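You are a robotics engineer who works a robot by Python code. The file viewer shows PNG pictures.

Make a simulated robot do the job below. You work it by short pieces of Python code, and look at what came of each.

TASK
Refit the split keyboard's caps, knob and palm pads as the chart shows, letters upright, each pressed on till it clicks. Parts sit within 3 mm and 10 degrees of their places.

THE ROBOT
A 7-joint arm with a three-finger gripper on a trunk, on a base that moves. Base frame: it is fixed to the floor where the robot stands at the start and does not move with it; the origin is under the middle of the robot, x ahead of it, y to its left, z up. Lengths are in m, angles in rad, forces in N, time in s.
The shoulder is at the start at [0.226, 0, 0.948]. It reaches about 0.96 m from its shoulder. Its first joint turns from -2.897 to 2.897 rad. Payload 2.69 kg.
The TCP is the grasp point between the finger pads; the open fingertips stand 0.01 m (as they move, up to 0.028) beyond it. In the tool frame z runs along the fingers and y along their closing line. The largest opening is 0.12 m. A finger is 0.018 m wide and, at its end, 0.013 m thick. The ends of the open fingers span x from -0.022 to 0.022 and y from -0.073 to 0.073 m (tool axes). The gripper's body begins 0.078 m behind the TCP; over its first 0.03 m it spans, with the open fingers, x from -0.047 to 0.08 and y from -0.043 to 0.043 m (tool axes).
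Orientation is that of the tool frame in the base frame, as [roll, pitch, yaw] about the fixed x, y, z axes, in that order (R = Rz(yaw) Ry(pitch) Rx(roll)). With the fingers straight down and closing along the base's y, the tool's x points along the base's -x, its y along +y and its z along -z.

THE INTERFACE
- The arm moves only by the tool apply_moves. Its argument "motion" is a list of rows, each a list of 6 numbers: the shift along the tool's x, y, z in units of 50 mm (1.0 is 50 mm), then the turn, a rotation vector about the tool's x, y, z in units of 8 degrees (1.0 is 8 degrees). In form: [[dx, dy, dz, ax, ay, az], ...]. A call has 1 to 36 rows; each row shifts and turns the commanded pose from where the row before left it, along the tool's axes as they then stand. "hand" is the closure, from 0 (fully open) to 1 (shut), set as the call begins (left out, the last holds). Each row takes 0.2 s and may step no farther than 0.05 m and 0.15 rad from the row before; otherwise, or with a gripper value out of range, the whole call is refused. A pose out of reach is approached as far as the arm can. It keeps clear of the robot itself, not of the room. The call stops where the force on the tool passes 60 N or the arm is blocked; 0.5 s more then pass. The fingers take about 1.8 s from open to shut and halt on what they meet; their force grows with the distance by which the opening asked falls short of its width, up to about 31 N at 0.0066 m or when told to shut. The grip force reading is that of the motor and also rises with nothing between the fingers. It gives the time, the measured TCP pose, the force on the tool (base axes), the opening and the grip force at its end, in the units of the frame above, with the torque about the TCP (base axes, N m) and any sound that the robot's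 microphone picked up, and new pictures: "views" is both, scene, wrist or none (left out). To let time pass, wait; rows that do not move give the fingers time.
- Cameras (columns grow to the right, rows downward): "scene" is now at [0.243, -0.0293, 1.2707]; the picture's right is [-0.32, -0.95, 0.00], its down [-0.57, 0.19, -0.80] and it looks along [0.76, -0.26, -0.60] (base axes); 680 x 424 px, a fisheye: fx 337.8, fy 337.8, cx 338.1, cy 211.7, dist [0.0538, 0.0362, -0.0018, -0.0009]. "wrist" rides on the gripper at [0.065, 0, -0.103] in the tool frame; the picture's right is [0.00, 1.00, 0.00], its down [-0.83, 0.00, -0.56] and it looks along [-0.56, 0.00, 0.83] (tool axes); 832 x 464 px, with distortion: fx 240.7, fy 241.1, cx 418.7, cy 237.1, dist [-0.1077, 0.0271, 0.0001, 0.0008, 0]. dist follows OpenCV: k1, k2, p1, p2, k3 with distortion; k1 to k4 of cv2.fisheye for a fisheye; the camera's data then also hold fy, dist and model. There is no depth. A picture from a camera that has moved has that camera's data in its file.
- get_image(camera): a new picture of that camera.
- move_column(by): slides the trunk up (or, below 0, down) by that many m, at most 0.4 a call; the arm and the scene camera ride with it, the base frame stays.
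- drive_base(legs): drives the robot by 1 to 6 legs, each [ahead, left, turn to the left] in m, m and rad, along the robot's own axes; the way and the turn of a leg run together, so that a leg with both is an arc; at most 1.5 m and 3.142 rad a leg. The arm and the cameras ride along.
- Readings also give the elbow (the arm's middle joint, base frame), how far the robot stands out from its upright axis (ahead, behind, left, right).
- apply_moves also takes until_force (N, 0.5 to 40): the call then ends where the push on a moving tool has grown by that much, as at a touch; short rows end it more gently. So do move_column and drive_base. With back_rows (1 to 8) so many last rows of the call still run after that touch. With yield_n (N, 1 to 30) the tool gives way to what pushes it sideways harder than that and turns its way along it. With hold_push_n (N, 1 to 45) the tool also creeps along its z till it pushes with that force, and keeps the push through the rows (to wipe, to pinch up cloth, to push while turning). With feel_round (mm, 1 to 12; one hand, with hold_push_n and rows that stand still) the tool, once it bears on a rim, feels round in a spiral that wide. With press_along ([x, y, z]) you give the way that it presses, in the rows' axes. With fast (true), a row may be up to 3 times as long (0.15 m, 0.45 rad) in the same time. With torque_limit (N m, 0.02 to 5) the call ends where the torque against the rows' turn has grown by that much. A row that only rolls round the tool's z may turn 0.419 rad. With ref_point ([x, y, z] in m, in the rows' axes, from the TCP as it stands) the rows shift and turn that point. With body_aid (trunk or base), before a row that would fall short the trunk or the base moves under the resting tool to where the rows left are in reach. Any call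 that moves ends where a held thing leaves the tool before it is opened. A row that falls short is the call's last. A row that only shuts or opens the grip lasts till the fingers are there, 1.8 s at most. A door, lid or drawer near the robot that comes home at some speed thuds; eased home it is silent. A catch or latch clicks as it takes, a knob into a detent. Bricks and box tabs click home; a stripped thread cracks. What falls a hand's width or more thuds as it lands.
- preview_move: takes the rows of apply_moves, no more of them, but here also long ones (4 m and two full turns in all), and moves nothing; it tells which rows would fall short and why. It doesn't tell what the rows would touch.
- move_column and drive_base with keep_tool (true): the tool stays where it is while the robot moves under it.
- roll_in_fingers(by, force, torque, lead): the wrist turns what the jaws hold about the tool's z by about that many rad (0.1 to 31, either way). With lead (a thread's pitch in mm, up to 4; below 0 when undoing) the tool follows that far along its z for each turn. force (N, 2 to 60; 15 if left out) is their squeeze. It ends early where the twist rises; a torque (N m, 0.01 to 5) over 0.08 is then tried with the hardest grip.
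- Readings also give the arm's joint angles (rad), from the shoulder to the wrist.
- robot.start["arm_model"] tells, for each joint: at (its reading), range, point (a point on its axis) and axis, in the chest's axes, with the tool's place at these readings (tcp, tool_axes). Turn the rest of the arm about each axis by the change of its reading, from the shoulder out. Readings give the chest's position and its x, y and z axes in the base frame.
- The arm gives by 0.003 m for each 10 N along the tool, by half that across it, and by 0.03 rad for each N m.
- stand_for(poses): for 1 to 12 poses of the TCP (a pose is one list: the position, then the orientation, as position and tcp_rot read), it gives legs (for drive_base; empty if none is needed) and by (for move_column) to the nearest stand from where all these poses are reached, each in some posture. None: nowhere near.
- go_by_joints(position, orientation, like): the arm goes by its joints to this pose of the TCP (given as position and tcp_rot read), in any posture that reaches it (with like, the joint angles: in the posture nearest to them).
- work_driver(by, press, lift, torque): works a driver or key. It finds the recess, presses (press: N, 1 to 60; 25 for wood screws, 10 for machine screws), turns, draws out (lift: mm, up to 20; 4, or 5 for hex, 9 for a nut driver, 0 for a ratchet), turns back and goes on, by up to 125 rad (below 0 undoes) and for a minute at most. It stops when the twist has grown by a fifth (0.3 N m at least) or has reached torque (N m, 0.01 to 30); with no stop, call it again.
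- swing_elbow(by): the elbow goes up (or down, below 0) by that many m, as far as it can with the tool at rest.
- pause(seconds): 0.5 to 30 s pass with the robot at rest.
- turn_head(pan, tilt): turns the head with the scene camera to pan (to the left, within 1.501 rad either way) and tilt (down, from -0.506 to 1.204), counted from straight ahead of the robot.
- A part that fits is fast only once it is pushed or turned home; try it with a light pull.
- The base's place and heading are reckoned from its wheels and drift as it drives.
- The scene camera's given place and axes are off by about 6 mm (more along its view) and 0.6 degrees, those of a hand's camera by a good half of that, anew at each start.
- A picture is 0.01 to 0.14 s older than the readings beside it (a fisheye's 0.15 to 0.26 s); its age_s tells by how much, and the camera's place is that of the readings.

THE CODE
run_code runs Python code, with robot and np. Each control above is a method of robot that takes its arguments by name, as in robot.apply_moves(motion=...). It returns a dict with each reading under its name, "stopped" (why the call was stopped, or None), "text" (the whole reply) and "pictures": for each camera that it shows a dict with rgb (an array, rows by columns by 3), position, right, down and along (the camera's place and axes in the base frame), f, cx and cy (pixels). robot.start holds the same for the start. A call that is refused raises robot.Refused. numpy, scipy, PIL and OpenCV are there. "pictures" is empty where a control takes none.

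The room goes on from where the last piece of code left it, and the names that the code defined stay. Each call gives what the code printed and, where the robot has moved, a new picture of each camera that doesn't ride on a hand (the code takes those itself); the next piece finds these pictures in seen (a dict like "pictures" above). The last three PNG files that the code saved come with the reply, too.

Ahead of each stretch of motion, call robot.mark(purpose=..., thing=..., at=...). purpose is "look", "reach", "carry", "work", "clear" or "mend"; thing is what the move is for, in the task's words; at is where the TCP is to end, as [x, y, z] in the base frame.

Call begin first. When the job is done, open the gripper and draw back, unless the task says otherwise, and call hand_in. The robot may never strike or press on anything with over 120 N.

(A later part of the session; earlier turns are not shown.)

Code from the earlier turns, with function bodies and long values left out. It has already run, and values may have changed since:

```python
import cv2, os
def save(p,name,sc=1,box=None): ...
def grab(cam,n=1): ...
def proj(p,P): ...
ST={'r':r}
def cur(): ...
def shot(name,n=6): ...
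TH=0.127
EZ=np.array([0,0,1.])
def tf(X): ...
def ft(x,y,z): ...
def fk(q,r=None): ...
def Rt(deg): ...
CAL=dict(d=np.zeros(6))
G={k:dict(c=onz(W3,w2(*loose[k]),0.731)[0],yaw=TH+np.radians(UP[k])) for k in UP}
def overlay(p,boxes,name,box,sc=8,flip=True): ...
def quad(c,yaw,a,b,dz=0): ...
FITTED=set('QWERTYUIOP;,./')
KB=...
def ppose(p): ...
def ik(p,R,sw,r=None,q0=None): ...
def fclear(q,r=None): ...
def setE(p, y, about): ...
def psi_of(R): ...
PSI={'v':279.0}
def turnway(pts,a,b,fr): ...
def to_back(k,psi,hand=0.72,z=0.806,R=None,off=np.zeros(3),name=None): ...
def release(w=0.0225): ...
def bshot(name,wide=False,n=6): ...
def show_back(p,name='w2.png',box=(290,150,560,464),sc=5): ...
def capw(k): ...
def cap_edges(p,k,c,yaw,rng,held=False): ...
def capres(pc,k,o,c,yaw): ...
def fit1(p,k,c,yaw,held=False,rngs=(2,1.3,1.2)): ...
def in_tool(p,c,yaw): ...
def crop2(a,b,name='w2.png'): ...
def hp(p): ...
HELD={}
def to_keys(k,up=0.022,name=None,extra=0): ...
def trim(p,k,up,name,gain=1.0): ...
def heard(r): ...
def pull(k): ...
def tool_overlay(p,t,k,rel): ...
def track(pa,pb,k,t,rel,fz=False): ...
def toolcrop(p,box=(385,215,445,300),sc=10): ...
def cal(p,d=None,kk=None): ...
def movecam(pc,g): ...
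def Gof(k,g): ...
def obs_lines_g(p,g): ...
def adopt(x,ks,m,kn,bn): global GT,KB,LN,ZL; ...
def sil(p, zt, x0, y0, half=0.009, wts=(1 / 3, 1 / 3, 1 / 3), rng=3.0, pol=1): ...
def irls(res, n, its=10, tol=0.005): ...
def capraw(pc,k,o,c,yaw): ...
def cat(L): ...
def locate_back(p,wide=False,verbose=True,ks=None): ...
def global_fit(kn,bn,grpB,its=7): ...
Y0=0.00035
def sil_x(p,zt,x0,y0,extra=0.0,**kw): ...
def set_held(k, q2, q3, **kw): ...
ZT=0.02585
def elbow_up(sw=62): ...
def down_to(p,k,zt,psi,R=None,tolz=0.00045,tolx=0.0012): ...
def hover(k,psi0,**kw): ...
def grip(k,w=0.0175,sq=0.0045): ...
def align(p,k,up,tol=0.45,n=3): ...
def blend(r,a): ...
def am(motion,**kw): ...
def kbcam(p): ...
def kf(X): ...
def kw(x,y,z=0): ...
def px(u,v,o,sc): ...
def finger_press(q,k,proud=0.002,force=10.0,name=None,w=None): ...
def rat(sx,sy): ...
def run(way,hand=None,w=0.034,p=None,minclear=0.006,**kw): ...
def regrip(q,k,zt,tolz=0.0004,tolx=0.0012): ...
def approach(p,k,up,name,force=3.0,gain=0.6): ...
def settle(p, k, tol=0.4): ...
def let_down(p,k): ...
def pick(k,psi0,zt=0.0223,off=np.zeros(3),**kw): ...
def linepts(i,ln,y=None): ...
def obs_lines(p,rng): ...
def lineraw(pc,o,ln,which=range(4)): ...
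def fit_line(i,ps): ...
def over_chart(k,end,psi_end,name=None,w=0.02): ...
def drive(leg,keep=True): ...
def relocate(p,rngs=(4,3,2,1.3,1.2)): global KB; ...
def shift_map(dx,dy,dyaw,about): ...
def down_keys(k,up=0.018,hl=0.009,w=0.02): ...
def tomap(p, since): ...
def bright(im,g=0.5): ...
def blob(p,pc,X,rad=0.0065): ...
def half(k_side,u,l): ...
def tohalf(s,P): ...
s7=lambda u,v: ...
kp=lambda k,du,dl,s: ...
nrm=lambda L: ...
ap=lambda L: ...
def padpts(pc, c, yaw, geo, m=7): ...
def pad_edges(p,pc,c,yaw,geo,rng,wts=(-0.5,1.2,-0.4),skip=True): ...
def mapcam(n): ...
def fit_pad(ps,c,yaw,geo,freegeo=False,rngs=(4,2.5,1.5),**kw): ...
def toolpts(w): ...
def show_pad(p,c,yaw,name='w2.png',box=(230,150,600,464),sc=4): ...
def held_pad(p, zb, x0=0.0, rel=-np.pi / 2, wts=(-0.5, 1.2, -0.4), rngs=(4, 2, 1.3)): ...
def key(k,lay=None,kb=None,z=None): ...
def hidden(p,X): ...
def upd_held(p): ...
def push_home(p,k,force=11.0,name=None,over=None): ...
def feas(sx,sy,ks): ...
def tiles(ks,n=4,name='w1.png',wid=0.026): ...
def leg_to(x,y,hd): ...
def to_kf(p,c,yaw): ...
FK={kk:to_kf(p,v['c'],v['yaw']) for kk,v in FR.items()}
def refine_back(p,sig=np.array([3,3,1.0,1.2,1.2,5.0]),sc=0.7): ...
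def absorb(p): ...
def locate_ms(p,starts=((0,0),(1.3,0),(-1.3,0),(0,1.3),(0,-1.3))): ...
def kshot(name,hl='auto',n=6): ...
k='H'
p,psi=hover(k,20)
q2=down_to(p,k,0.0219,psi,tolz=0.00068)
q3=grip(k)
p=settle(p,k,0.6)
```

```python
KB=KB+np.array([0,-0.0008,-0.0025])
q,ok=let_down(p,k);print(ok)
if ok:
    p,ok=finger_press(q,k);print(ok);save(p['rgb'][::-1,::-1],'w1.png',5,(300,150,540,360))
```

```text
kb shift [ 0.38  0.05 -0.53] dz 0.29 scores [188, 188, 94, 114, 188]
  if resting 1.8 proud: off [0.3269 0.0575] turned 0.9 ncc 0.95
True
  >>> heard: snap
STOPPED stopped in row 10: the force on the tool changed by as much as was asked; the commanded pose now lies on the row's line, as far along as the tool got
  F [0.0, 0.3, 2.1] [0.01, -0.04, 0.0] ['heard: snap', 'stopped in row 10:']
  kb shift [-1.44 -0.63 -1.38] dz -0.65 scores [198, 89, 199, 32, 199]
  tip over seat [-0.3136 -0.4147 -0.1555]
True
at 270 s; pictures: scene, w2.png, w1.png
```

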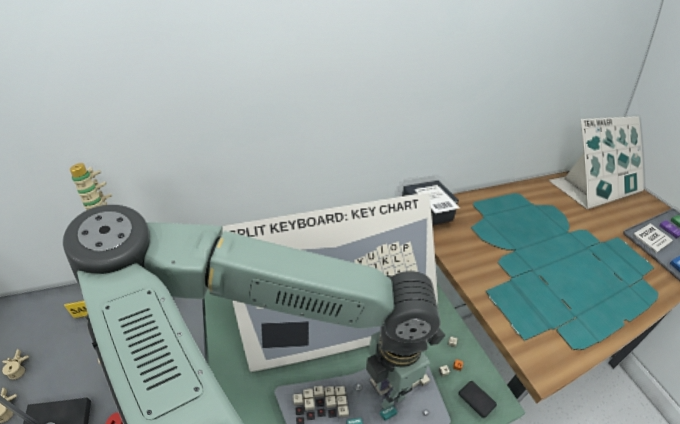

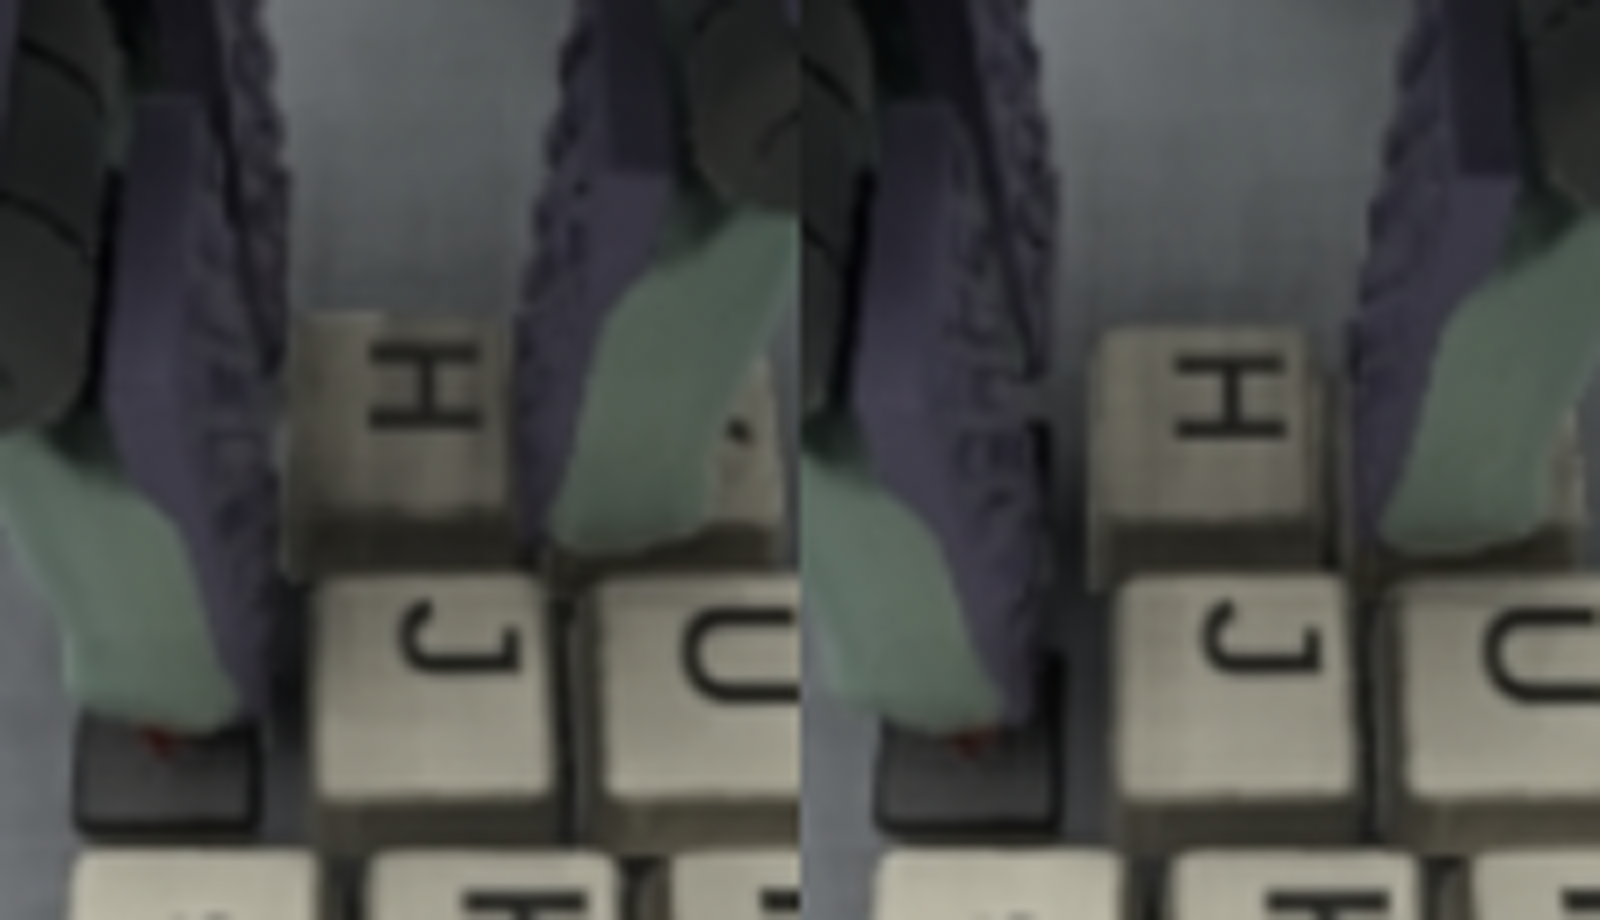

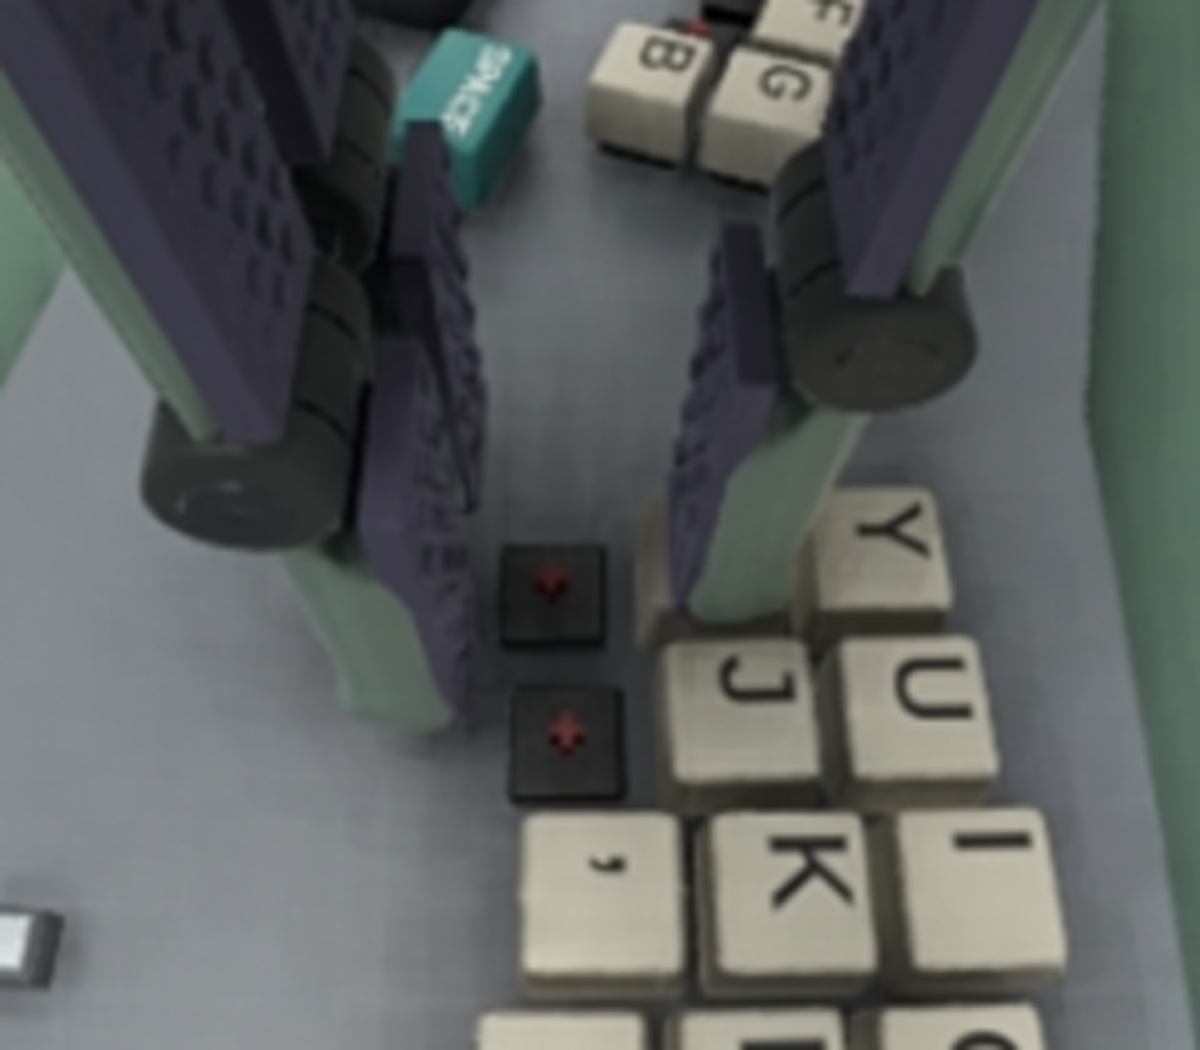

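```python
print({kk:tf(G[kk]['c'])[:2].round(3).tolist() for kk in G})
s=grab('scene',4);J,Rq=fk(ST['r']['joint angles']);print(tf(J))
ax=np.cross(J[5]-J[3],EZ);ax/=np.linalg.norm(ax);e1=np.cross(ax,EZ)
a=cv2.resize(s['rgb'][240:424,320:500],None,fx=7,fy=7,interpolation=cv2.INTER_CUBIC).copy();th=np.linspace(0,2*np.pi,40)[:,None]
for d,col in((-0.045,(255,0,0)),(0.045,(0,255,0))):
    P=J[5]+ax*d+0.035*(np.cos(th)*e1+np.sin(th)*EZ);uv=(proj(s,P)-[320,240]+.5)*7-.5;cv2.polylines(a,[uv.round().astype(np.int32)],True,col,1,cv2.LINE_AA)
uv=(proj(s,J[[5,6,7]])-[320,240]+.5)*7-.5
for u in uv: cv2.circle(a,tuple(u.round().astype(int)),4,(255,255,0),-1)
save(a,'w1.png')
```

```text
{'J': [0.825, 0.199], 'X': [0.867, 0.203], 'Z': [0.853, 0.045], 'M': [0.907, 0.148], 'V': [0.849, 0.136], 'D': [0.852, 0.086], 'H': [0.899, 0.105], 'L': [0.848, 0.006], 'F': [0.825, -0.056], 'ENTER': [0.826, -0.127], 'G': [0.82, -0.176], 'K': [0.821, -0.243], 'B': [0.883, -0.154], 'SPACE': [0.884, -0.201], 'S': [0.901, -0.249], 'knob': [0.913, 0.016], 'padL': [0.903, -0.081]}
[[ 0.232   0.1528  1.1364]
 [ 0.232   0.1528  1.0364]
 [ 0.3238  0.2038  1.0613]
 [ 0.5562  0.293   1.1143]
 [ 0.5482  0.1765  1.0844]
 [ 0.4616 -0.0429  1.0187]
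 [ 0.4606 -0.043   0.9487]
 [ 0.4582 -0.0433  0.7833]]
at 270 s; pictures: w1.png
```

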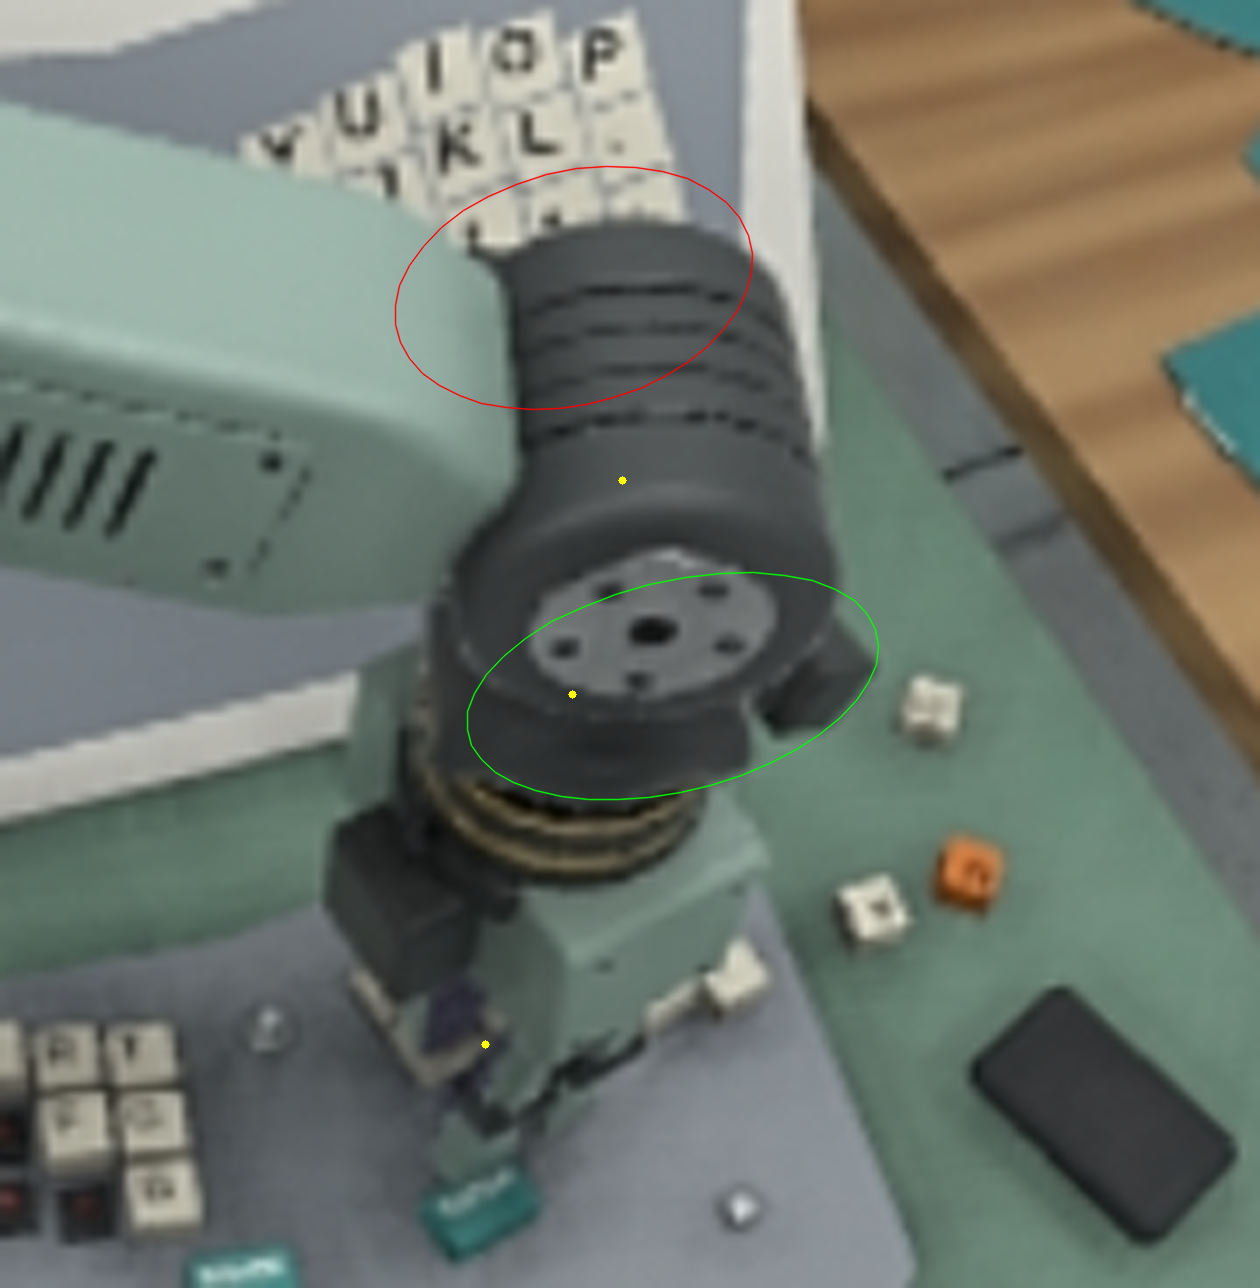

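```python
k='M';p,psi=hover(k,275);print(psi);show_back(p,box=(250,120,590,464),sc=4)
```

```text
rows 30 {'chart': 0.027, 'wall': 0.006, 'gusset': 0.083, 'printer': 0.358} 
  t 276.2 err [-0.3463 -0.3124 -2.4   ] F [-0.3, -0.3, -0.2] w 0.026 0.0 q [-0.456, 1.703, 1.827, 0.946, 1.309, 1.44, -2.112]
  tf tcp [0.9067 0.1474 0.8036] elbow [0.5693 0.277  1.0758] wrist [0.9052 0.1477 1.0391] forearm axis to chart edge 0.082
  elbow up 0.080 swivel 56.8  []
  back corr [-0.2 -0.6 -0.6 -0.   0.7  2.3] sd [0.1  0.11 0.16] rms 0.83 MVX [14, 7, 0, 0]
  cap in tool (array([0.0033, 0.0017, 0.0697]), np.float64(-1.5732543507850811))
274.4985574421831
at 278 s; pictures: scene, w2.png
```

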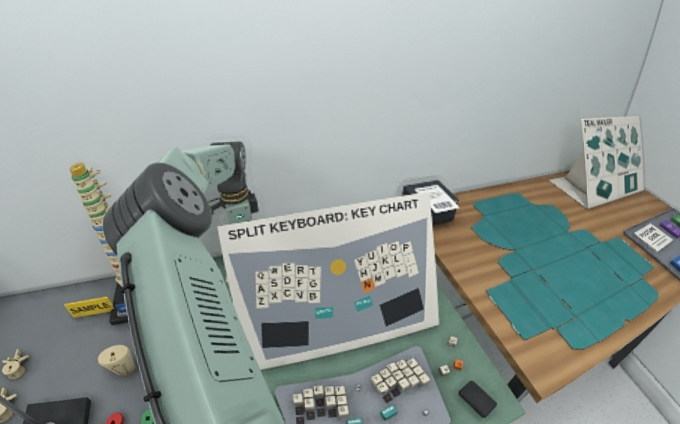

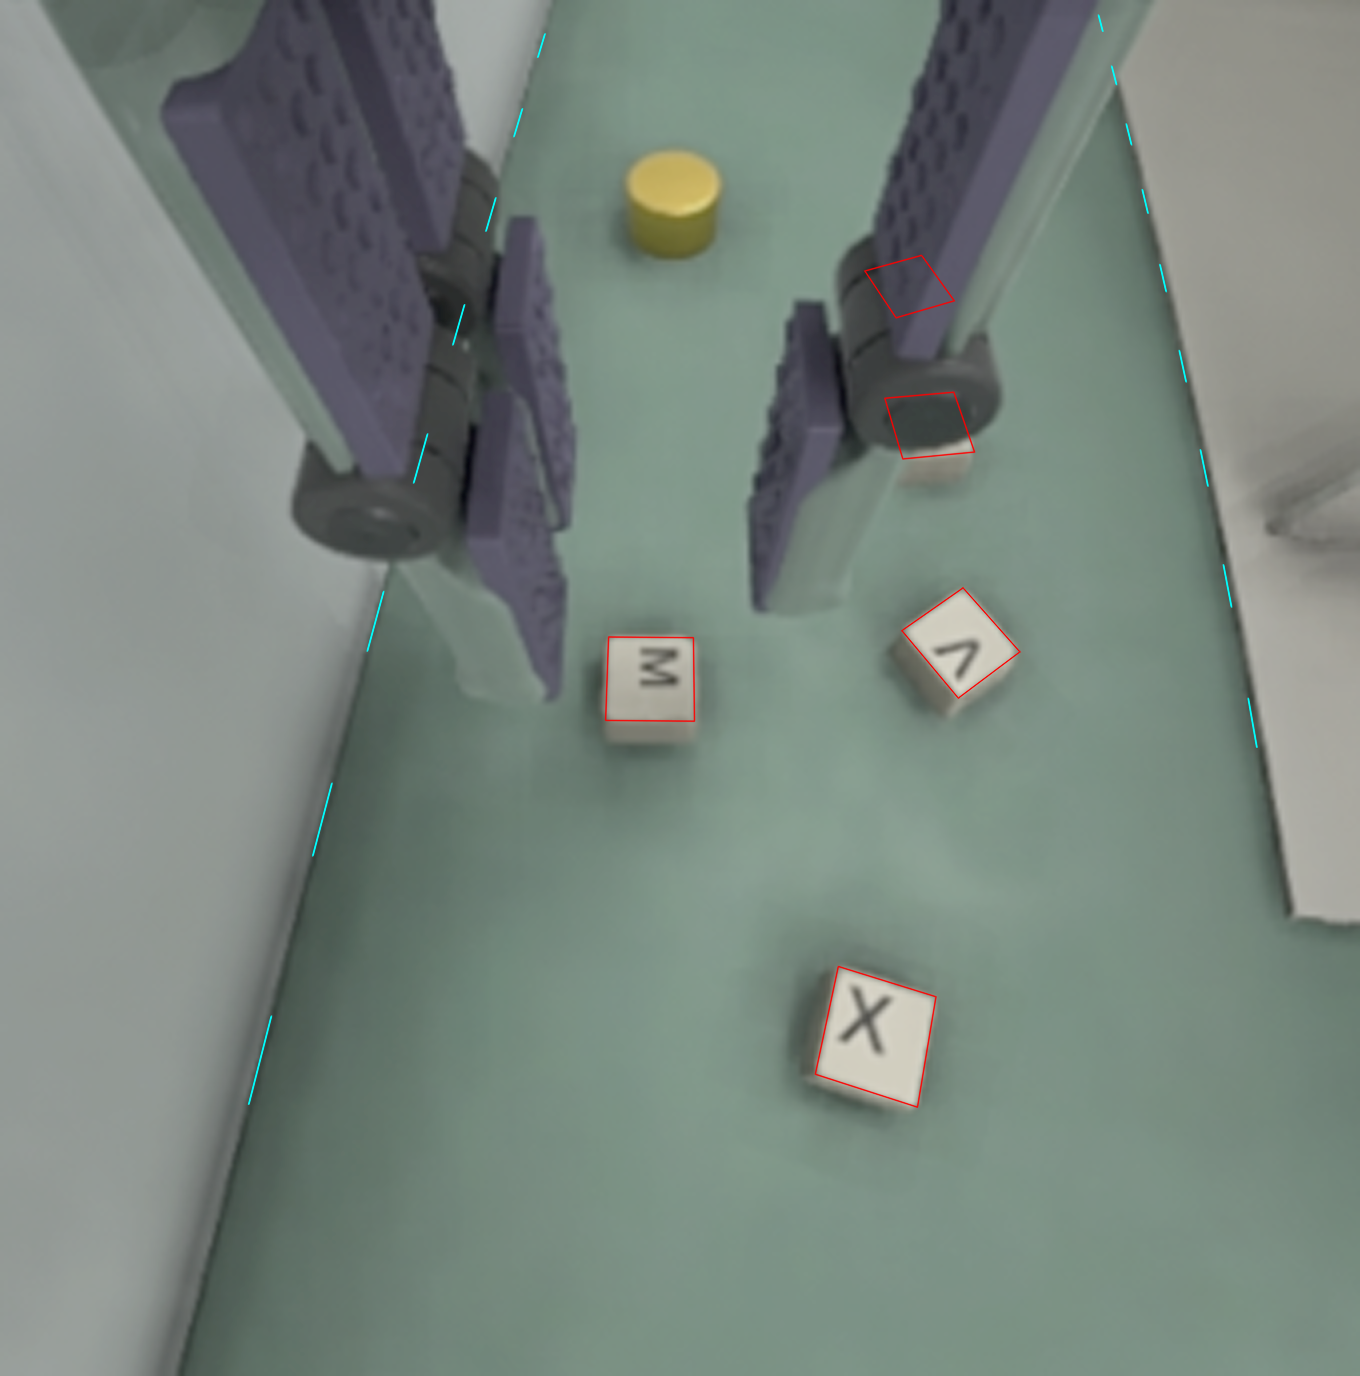

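```python
q2=down_to(p,k,0.0219,psi,tolz=0.00068);q3=grip(k);set_held(k,q2,q3);crop2(q2,q3)
```

```text
forearm will be 0.072 off
  tf tcp [0.9076 0.1505 0.7548] elbow [0.5764 0.24   1.1055] wrist [0.9085 0.1511 0.9927] forearm axis to chart edge 0.072
  swivel 45.9 F [0.3, 1.0, 0.0] []
  back corr [ 0.8 -0.5 -0.9  0.4  0.8  1.4] sd [0.06 0.07 0.12] rms 1.01 MVX [13, 3, 0, 0]
  cap in tool [-2.4473 -0.2134 22.5134] rel -90.0
  back corr [ 0.2 -1.  -0.4  0.1  1.3  2.8] sd [0.06 0.07 0.12] rms 0.81 MVX [14, 0, 0, 0]
  cap in tool [ 0.3239 -0.1258 21.3272] rel -89.9
  grip 0.0178 18.5 [0.0, 0.5, -0.4] ['mean force: [-0.12, -0.02, 0.01]']
  back corr [ 0.2 -1.1 -0.3  0.3  0.1  1.8] sd [0.07 0.08 0.13] rms 0.98 VX [14, 2, 0, 0]
  held z 21.15, x by outline [0.4464 0.0242] by map+letter 0.37 ncc 0.97
at 280 s; pictures: scene, w2.png
```

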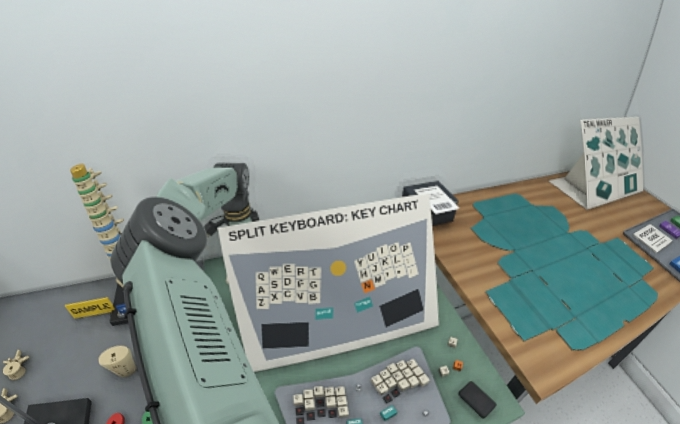

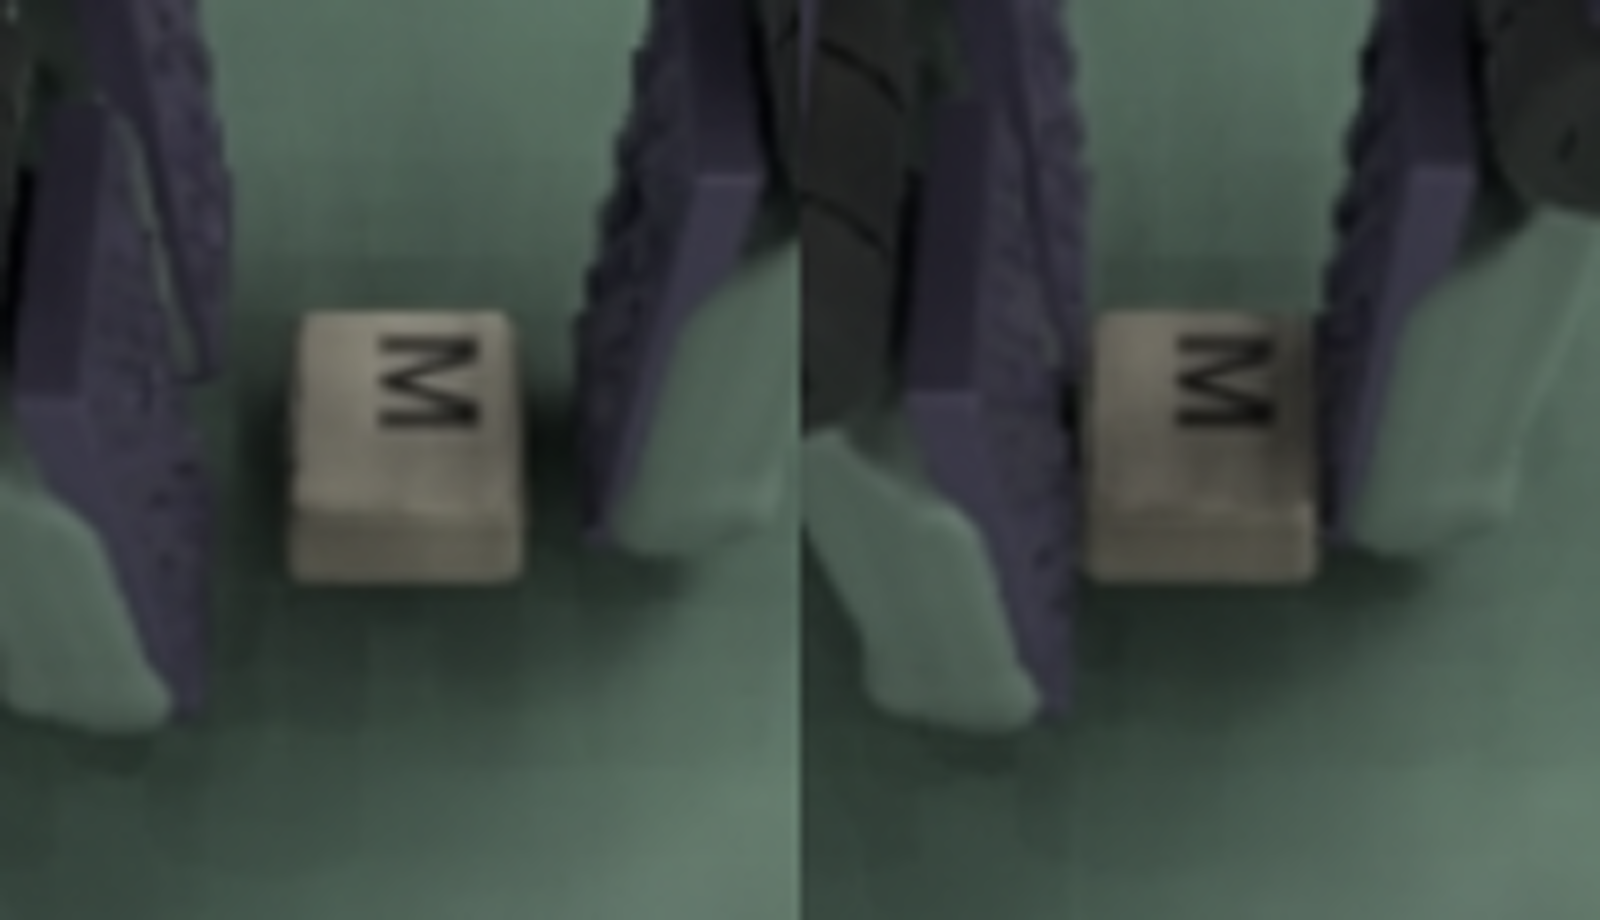

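```python
assert q3['r']['grip_width']>0.017
HELD['t0'][0]-=0.0002
def settle(p,k,tol=0.4,gap=0.0002):
    up=ZT-HELD['t'][2]+gap
    for i in range(5):
        h=-p['e'][2]*1e-3
        if np.abs(p['e'][:2]).max()<tol and h<up+0.0006: break
        p=trim(p,k,max(up,h-0.003) if np.abs(p['e'][:2]).max()<1.2 else min(h,up+0.001),k+'6',0.7)
    return p
p=to_keys(k,up=0.018);p=approach(p,k,0.0058,k+'5');p=settle(p,k,0.5)
save(p['rgb'][::-1,::-1],'w1.png',5,(300,150,540,360))
```

```text
rows 31 {'chart': 0.029, 'wall': 0.008, 'gusset': 0.086, 'printer': 0.348} 
  t 287.0 err [-0.7921  0.3532 -0.2901] F [-0.2, -0.6, -0.1] w 0.0178 18.1 q [-0.471, 1.641, 1.613, 2.443, 1.56, 1.487, -0.565]
  kb shift [-1.11 -0.11 -0.75] dz 0.53 scores [160, 89, 160, 160, 158]
  held at [ 0.1344  0.363  21.1519] rel -89.8 ncc 0.96
  cap off: tool x -0.58 y 0.19, above seat 17.55 mm, yaw 0.06 deg, tilt [ 0.0348 -0.2954]
  cap off: tool x -0.58 y 0.19, above seat 17.55 mm, yaw 0.06 deg, tilt [ 0.0348 -0.2954]
  F [0.0, -0.1, -1.1] []
  kb shift [-1.02  0.17 -1.45] dz 0.25 scores [136, 72, 136, 136, 79]
  held at [ 0.1439  0.3754 21.1519] rel -90.0 ncc 0.96
  cap off: tool x 0.67 y -0.14, above seat 5.65 mm, yaw 0.21 deg, tilt [-0.0005 -0.2887]
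  cmd [-0.4007  0.1192  0.7481] F [0.6, -0.3, 0.3] [-0.464, 1.628, 1.648, 2.438, 1.593, 1.473, -0.569]
  kb shift [-1.    0.13 -1.74] dz 0.31 scores [139, 68, 139, 139, 80]
  held at [ 0.1393  0.3665 21.1519] rel -90.0 ncc 0.96
  cap off: tool x 0.64 y -0.17, above seat 5.68 mm, yaw 0.23 deg, tilt [ 0.0113 -0.2894]
  cmd [-0.3759  0.1326  0.7802] F [0.8, 0.5, -0.3] [-0.468, 1.628, 1.651, 2.44, 1.597, 1.471, -0.567]
  kb shift [ 0.05  0.64 -0.17] dz 0.03 scores [138, 138, 70, 137, 79]
  held at [ 0.1407  0.3794 21.1519] rel -89.9 ncc 0.96
  cap off: tool x -0.38 y -0.67, above seat 4.76 mm, yaw 0.13 deg, tilt [ 0.0278 -0.1916]
  cmd [ 0.3135  0.4735 -0.1335] F [-0.7, -0.3, -0.2] [-0.468, 1.628, 1.651, 2.442, 1.597, 1.471, -0.569]
  kb shift [-0.35  0.22  2.  ] dz -0.39 scores [138, 139, 138, 143, 79]
  held at [ 0.1396  0.3789 21.1519] rel -90.1 ncc 0.96
  cap off: tool x -0.65 y 0.07, above seat 4.80 mm, yaw 0.16 deg, tilt [ 0.0842 -0.2518]
  cmd [ 0.5245 -0.0505 -0.0985] F [-0.3, -0.9, 0.2] [-0.464, 1.628, 1.651, 2.44, 1.597, 1.471, -0.571]
  kb shift [0.14 0.5  0.76] dz -0.52 scores [141, 141, 71, 141, 84]
  held at [ 0.1353  0.3845 21.1519] rel -90.3 ncc 0.96
  cap off: tool x 0.26 y 0.49, above seat 4.78 mm, yaw 0.13 deg, tilt [ 0.0163 -0.2245]
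at 290 s; pictures: scene, w1.png
```

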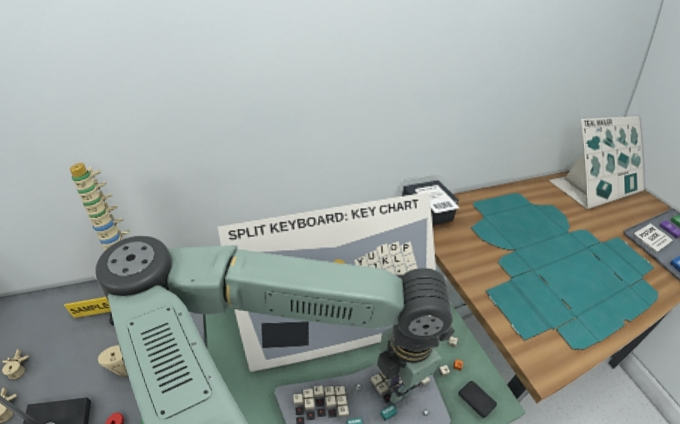

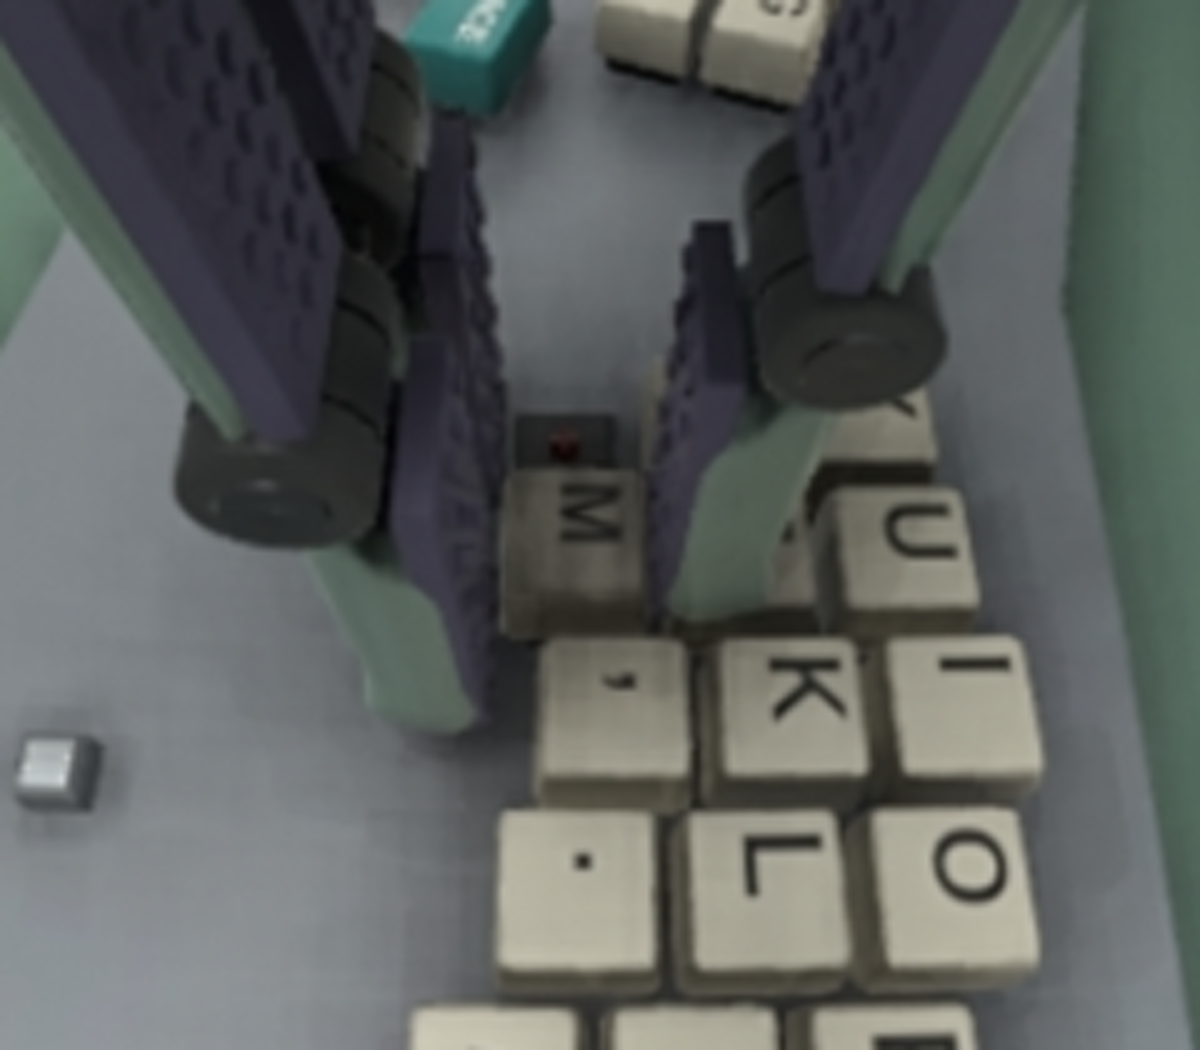

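```python
q,ok=let_down(p,k);print(ok)
if ok:
    p,ok=finger_press(q,k);print(ok);save(p['rgb'][::-1,::-1],'w1.png',5,(300,150,540,360))
```

```text
kb shift [0.14 0.59 0.63] dz -0.50 scores [143, 143, 72, 143, 84]
  if resting 1.8 proud: off [ 0.4655 -0.1115] turned -0.2 ncc 0.90
True
  >>> heard: snap
  F [1.9, -0.8, 8.7] [-0.02, -0.2, -0.05] ['heard: snap']
  kb shift [ 0.07  0.68 -1.31] dz -0.87 scores [164, 163, 164, 164, 92]
  tip over seat [ 0.2024 -0.4239 -0.0644]
True
at 293 s; pictures: scene, w2.png, w1.png
```

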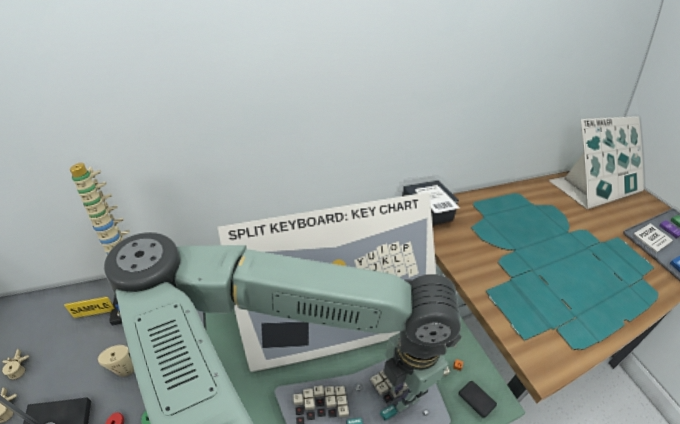

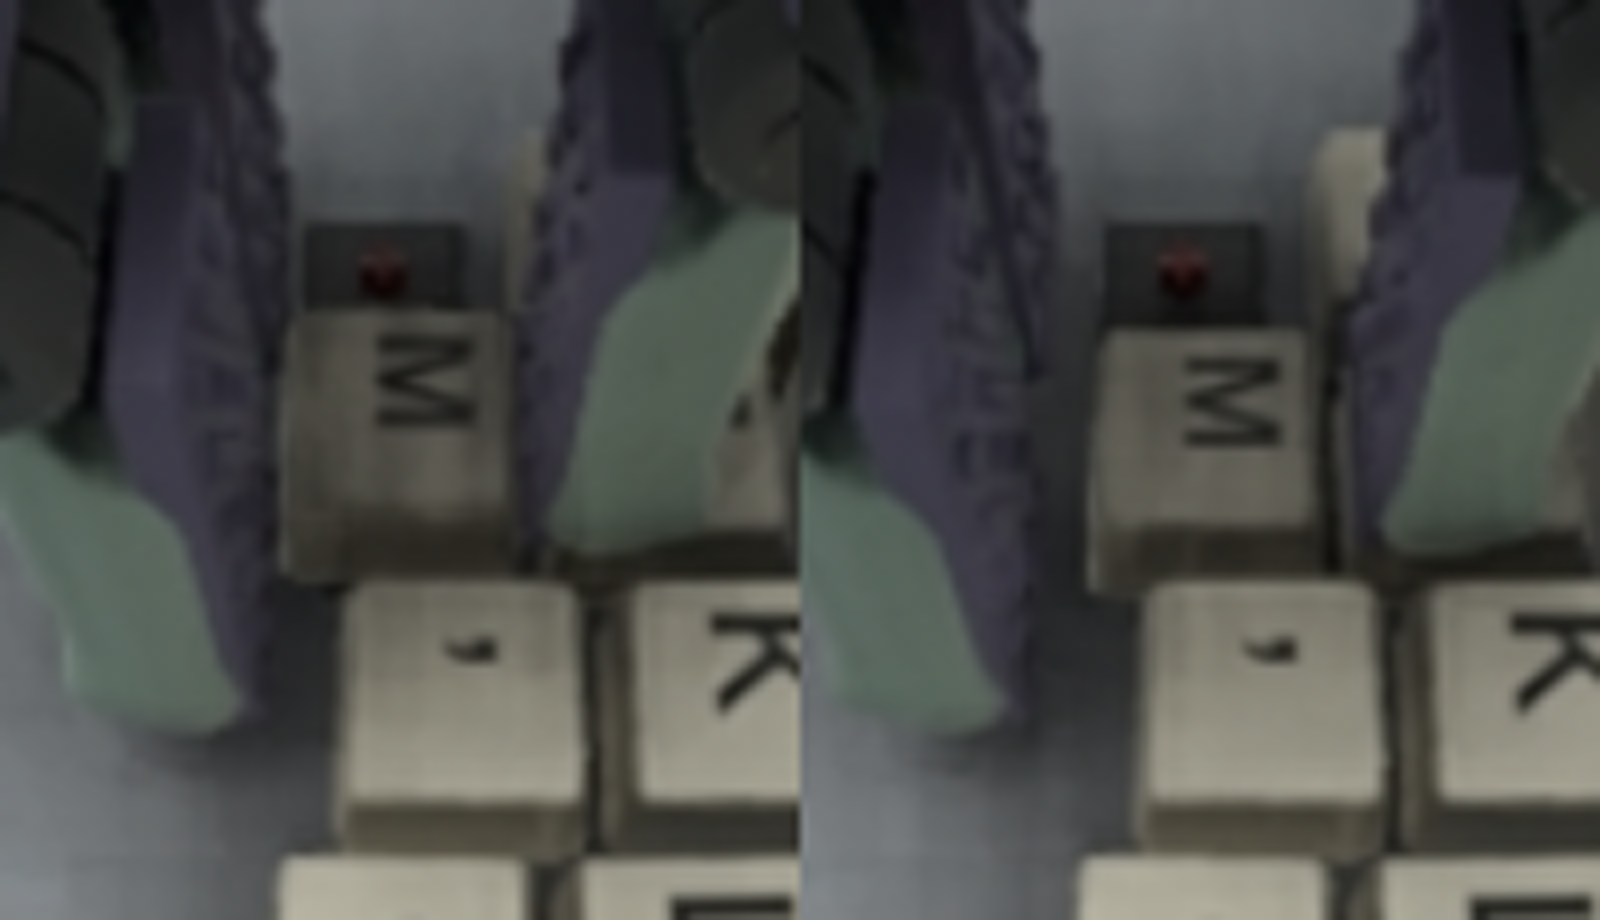

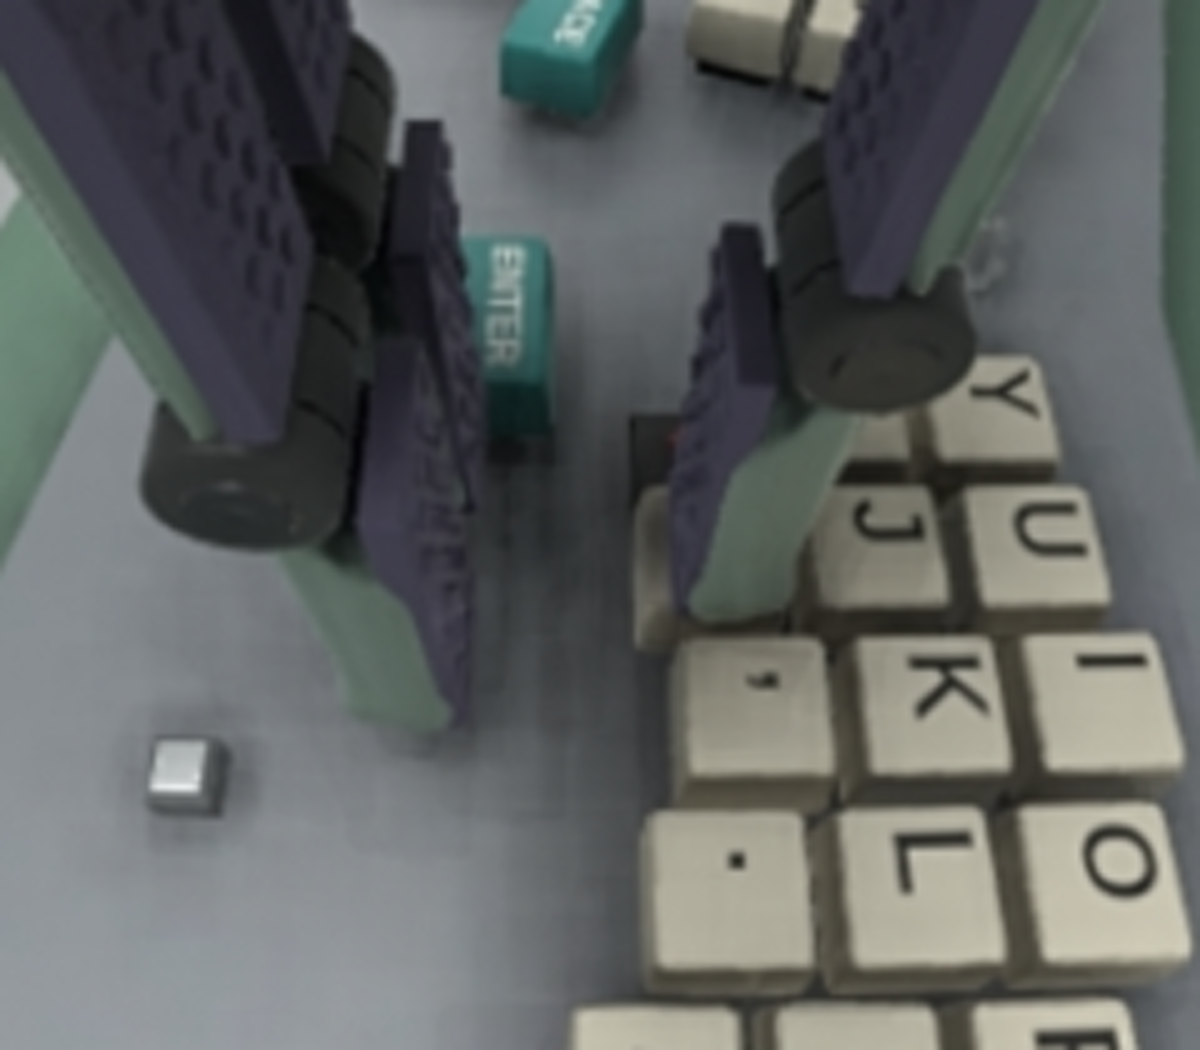

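```python
MODE={'v':'back'};FRONT={'A','N','C'}
def front_map():
    for kk,(c,y) in FK.items(): G[kk]=dict(c=kw(*c),yaw=KB[2]+y)
front_map()
if '_lb' not in globals(): _lb=locate_back
def locate_front(p,wide=False,free=False,verbose=True):
    if p.get('held'): FRONT.discard(CUR['k'])
    p['E']=np.zeros(6);about=ppose(p)[0];Y=np.zeros(6);sig=np.array([1.5,1.5,1.0,1.2,1.2,2.5])
    fit={kk:key(kk) for kk in FITTED if len(kk)==1}
    for it,rng in enumerate((4,3,1.6,1.2,1.2)):
        F={kk:cap_edges(p,kk,G[kk]['c'],G[kk]['yaw'],rng) for kk in sorted(FRONT)};F={kk:o for kk,o in F.items() if o};ks=list(F)
        K={kk:cap_edges(p,kk,*v,rng) for kk,v in fit.items()} if it>1 else {};K={kk:o for kk,o in K.items() if o}
        fr=free and it>2
        def res(y):
            pc=cal(p,CAL['d']+setE(p,(Y+y[:6])*1e-3,about));C=y[6:].reshape(-1,3) if fr else np.zeros((len(ks),3))
            return (np.r_[(Y+y[:6])/sig,(C/[.5,.5,2]).ravel()],)+cat([capraw(pc,kk,F[kk],G[kk]['c']+np.r_[C[i,:2],0]*1e-3,G[kk]['yaw']+C[i,2]*1e-2) for i,kk in enumerate(ks)]+[capraw(pc,kk,o,*fit[kk]) for kk,o in K.items()])
        if not F and not K: continue
        y,sd,rms=irls(res,6+3*len(ks)*fr,6);Y=Y+y[:6];p['E']=setE(p,Y*1e-3,about)
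        if fr:
            C=y[6:].reshape(-1,3)
            for i,kk in enumerate(ks):
                G[kk]=dict(c=G[kk]['c']+np.r_[C[i,:2],0]*1e-3,yaw=G[kk]['yaw']+C[i,2]*1e-2);FK[kk]=(kf(G[kk]['c']),G[kk]['yaw']-KB[2])
            print('  moved',{kk:C[i].round(1).tolist() for i,kk in enumerate(ks)})
    p['Y']=Y
    if verbose: print('  front corr',np.round(Y,1),'sd',np.round(sd[:3],2),'rms %.2f'%rms,''.join(F),''.join(K))
    return F
def locate_back(p,wide=False,verbose=True,ks=None): return locate_front(p,wide) if MODE['v']=='front' else _lb(p,wide,verbose,ks)
CUR={}
def to_front(k,psi,hand=1-0.026/0.12,z=0.785,name=None):
    MODE['v']='front';CUR['k']=k;c=G[k]['c'];R=Rt(psi);tgt=np.r_[c[:2],z]-R@np.array([0,Y0,0]);t=tf(tgt);s=tf(cur()[0])
    robot.mark(purpose='reach',thing=name or 'cap '+k,at=[float(v) for v in np.r_[c[:2],0.755]])
    m=lambda f,z:ft(s[0]+(t[0]-s[0])*f,s[1]+(t[1]-s[1])*f,z)
    way=turnway([m(0,s[2]+0.022),m(0.5,0.825),m(0.95,z+0.02),tgt],PSI['v'],psi,(0,0.5,0.97,1));way[-1]=(tgt,R)
    run(way,hand=hand,w=0.12*(1-hand),rstep=0.145,rnd=0.02);PSI['v']=psi
def show_front(p,name='w2.png',box=(130,100,700,464),sc=3):
    overlay(p,[(quad(G[kk]['c'],G[kk]['yaw'],.0161,.0161),(255,0,0)) for kk in FRONT]+[(quad(*key(kk),.016,.016),(255,0,0)) for kk in FITTED if len(kk)==1 and (lambda v:v@cal(p)['along']/np.linalg.norm(v))(key(kk)[0]-cal(p)['position'])>0.5],name,box,sc)
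k='N';psi=np.degrees(G[k]['yaw']-TH)+90;print(psi,tf(G[k]['c']))
to_front(k,psi);p=shot('N1');locate_front(p,free=True);print(in_tool(p,G[k]['c'],G[k]['yaw']));show_front(p)
```

```text
226.66916820887644 [ 0.4699 -0.216   0.7332]
  rows 18 {'chart': 0.081, 'wall': 0.411, 'gusset': 0.147, 'printer': 0.311} 
  t 297.1 err [-1.4798  0.3902  2.2   ] F [-1.0, 0.5, -0.5] w 0.0264 0.1 q [-0.01, 1.693, 1.689, 2.035, 1.511, 1.415, -2.833]
  moved {'A': [0.1, -0.2, -0.4], 'C': [0.6, -0.5, 1.0], 'N': [0.2, -0.3, 0.7]}
  moved {'A': [0.1, -0.1, -0.1], 'C': [0.2, -0.1, 0.4], 'N': [0.1, -0.1, 0.4]}
  front corr [-1.2 -0.1  1.4  0.3  0.3 -0.4] sd [0.15 0.08 0.2 ] rms 0.94 ACN ./P;L
(array([0.0019, 0.002 , 0.0538]), np.float64(-1.559368680814524))
at 297 s; pictures: scene, w2.png
```

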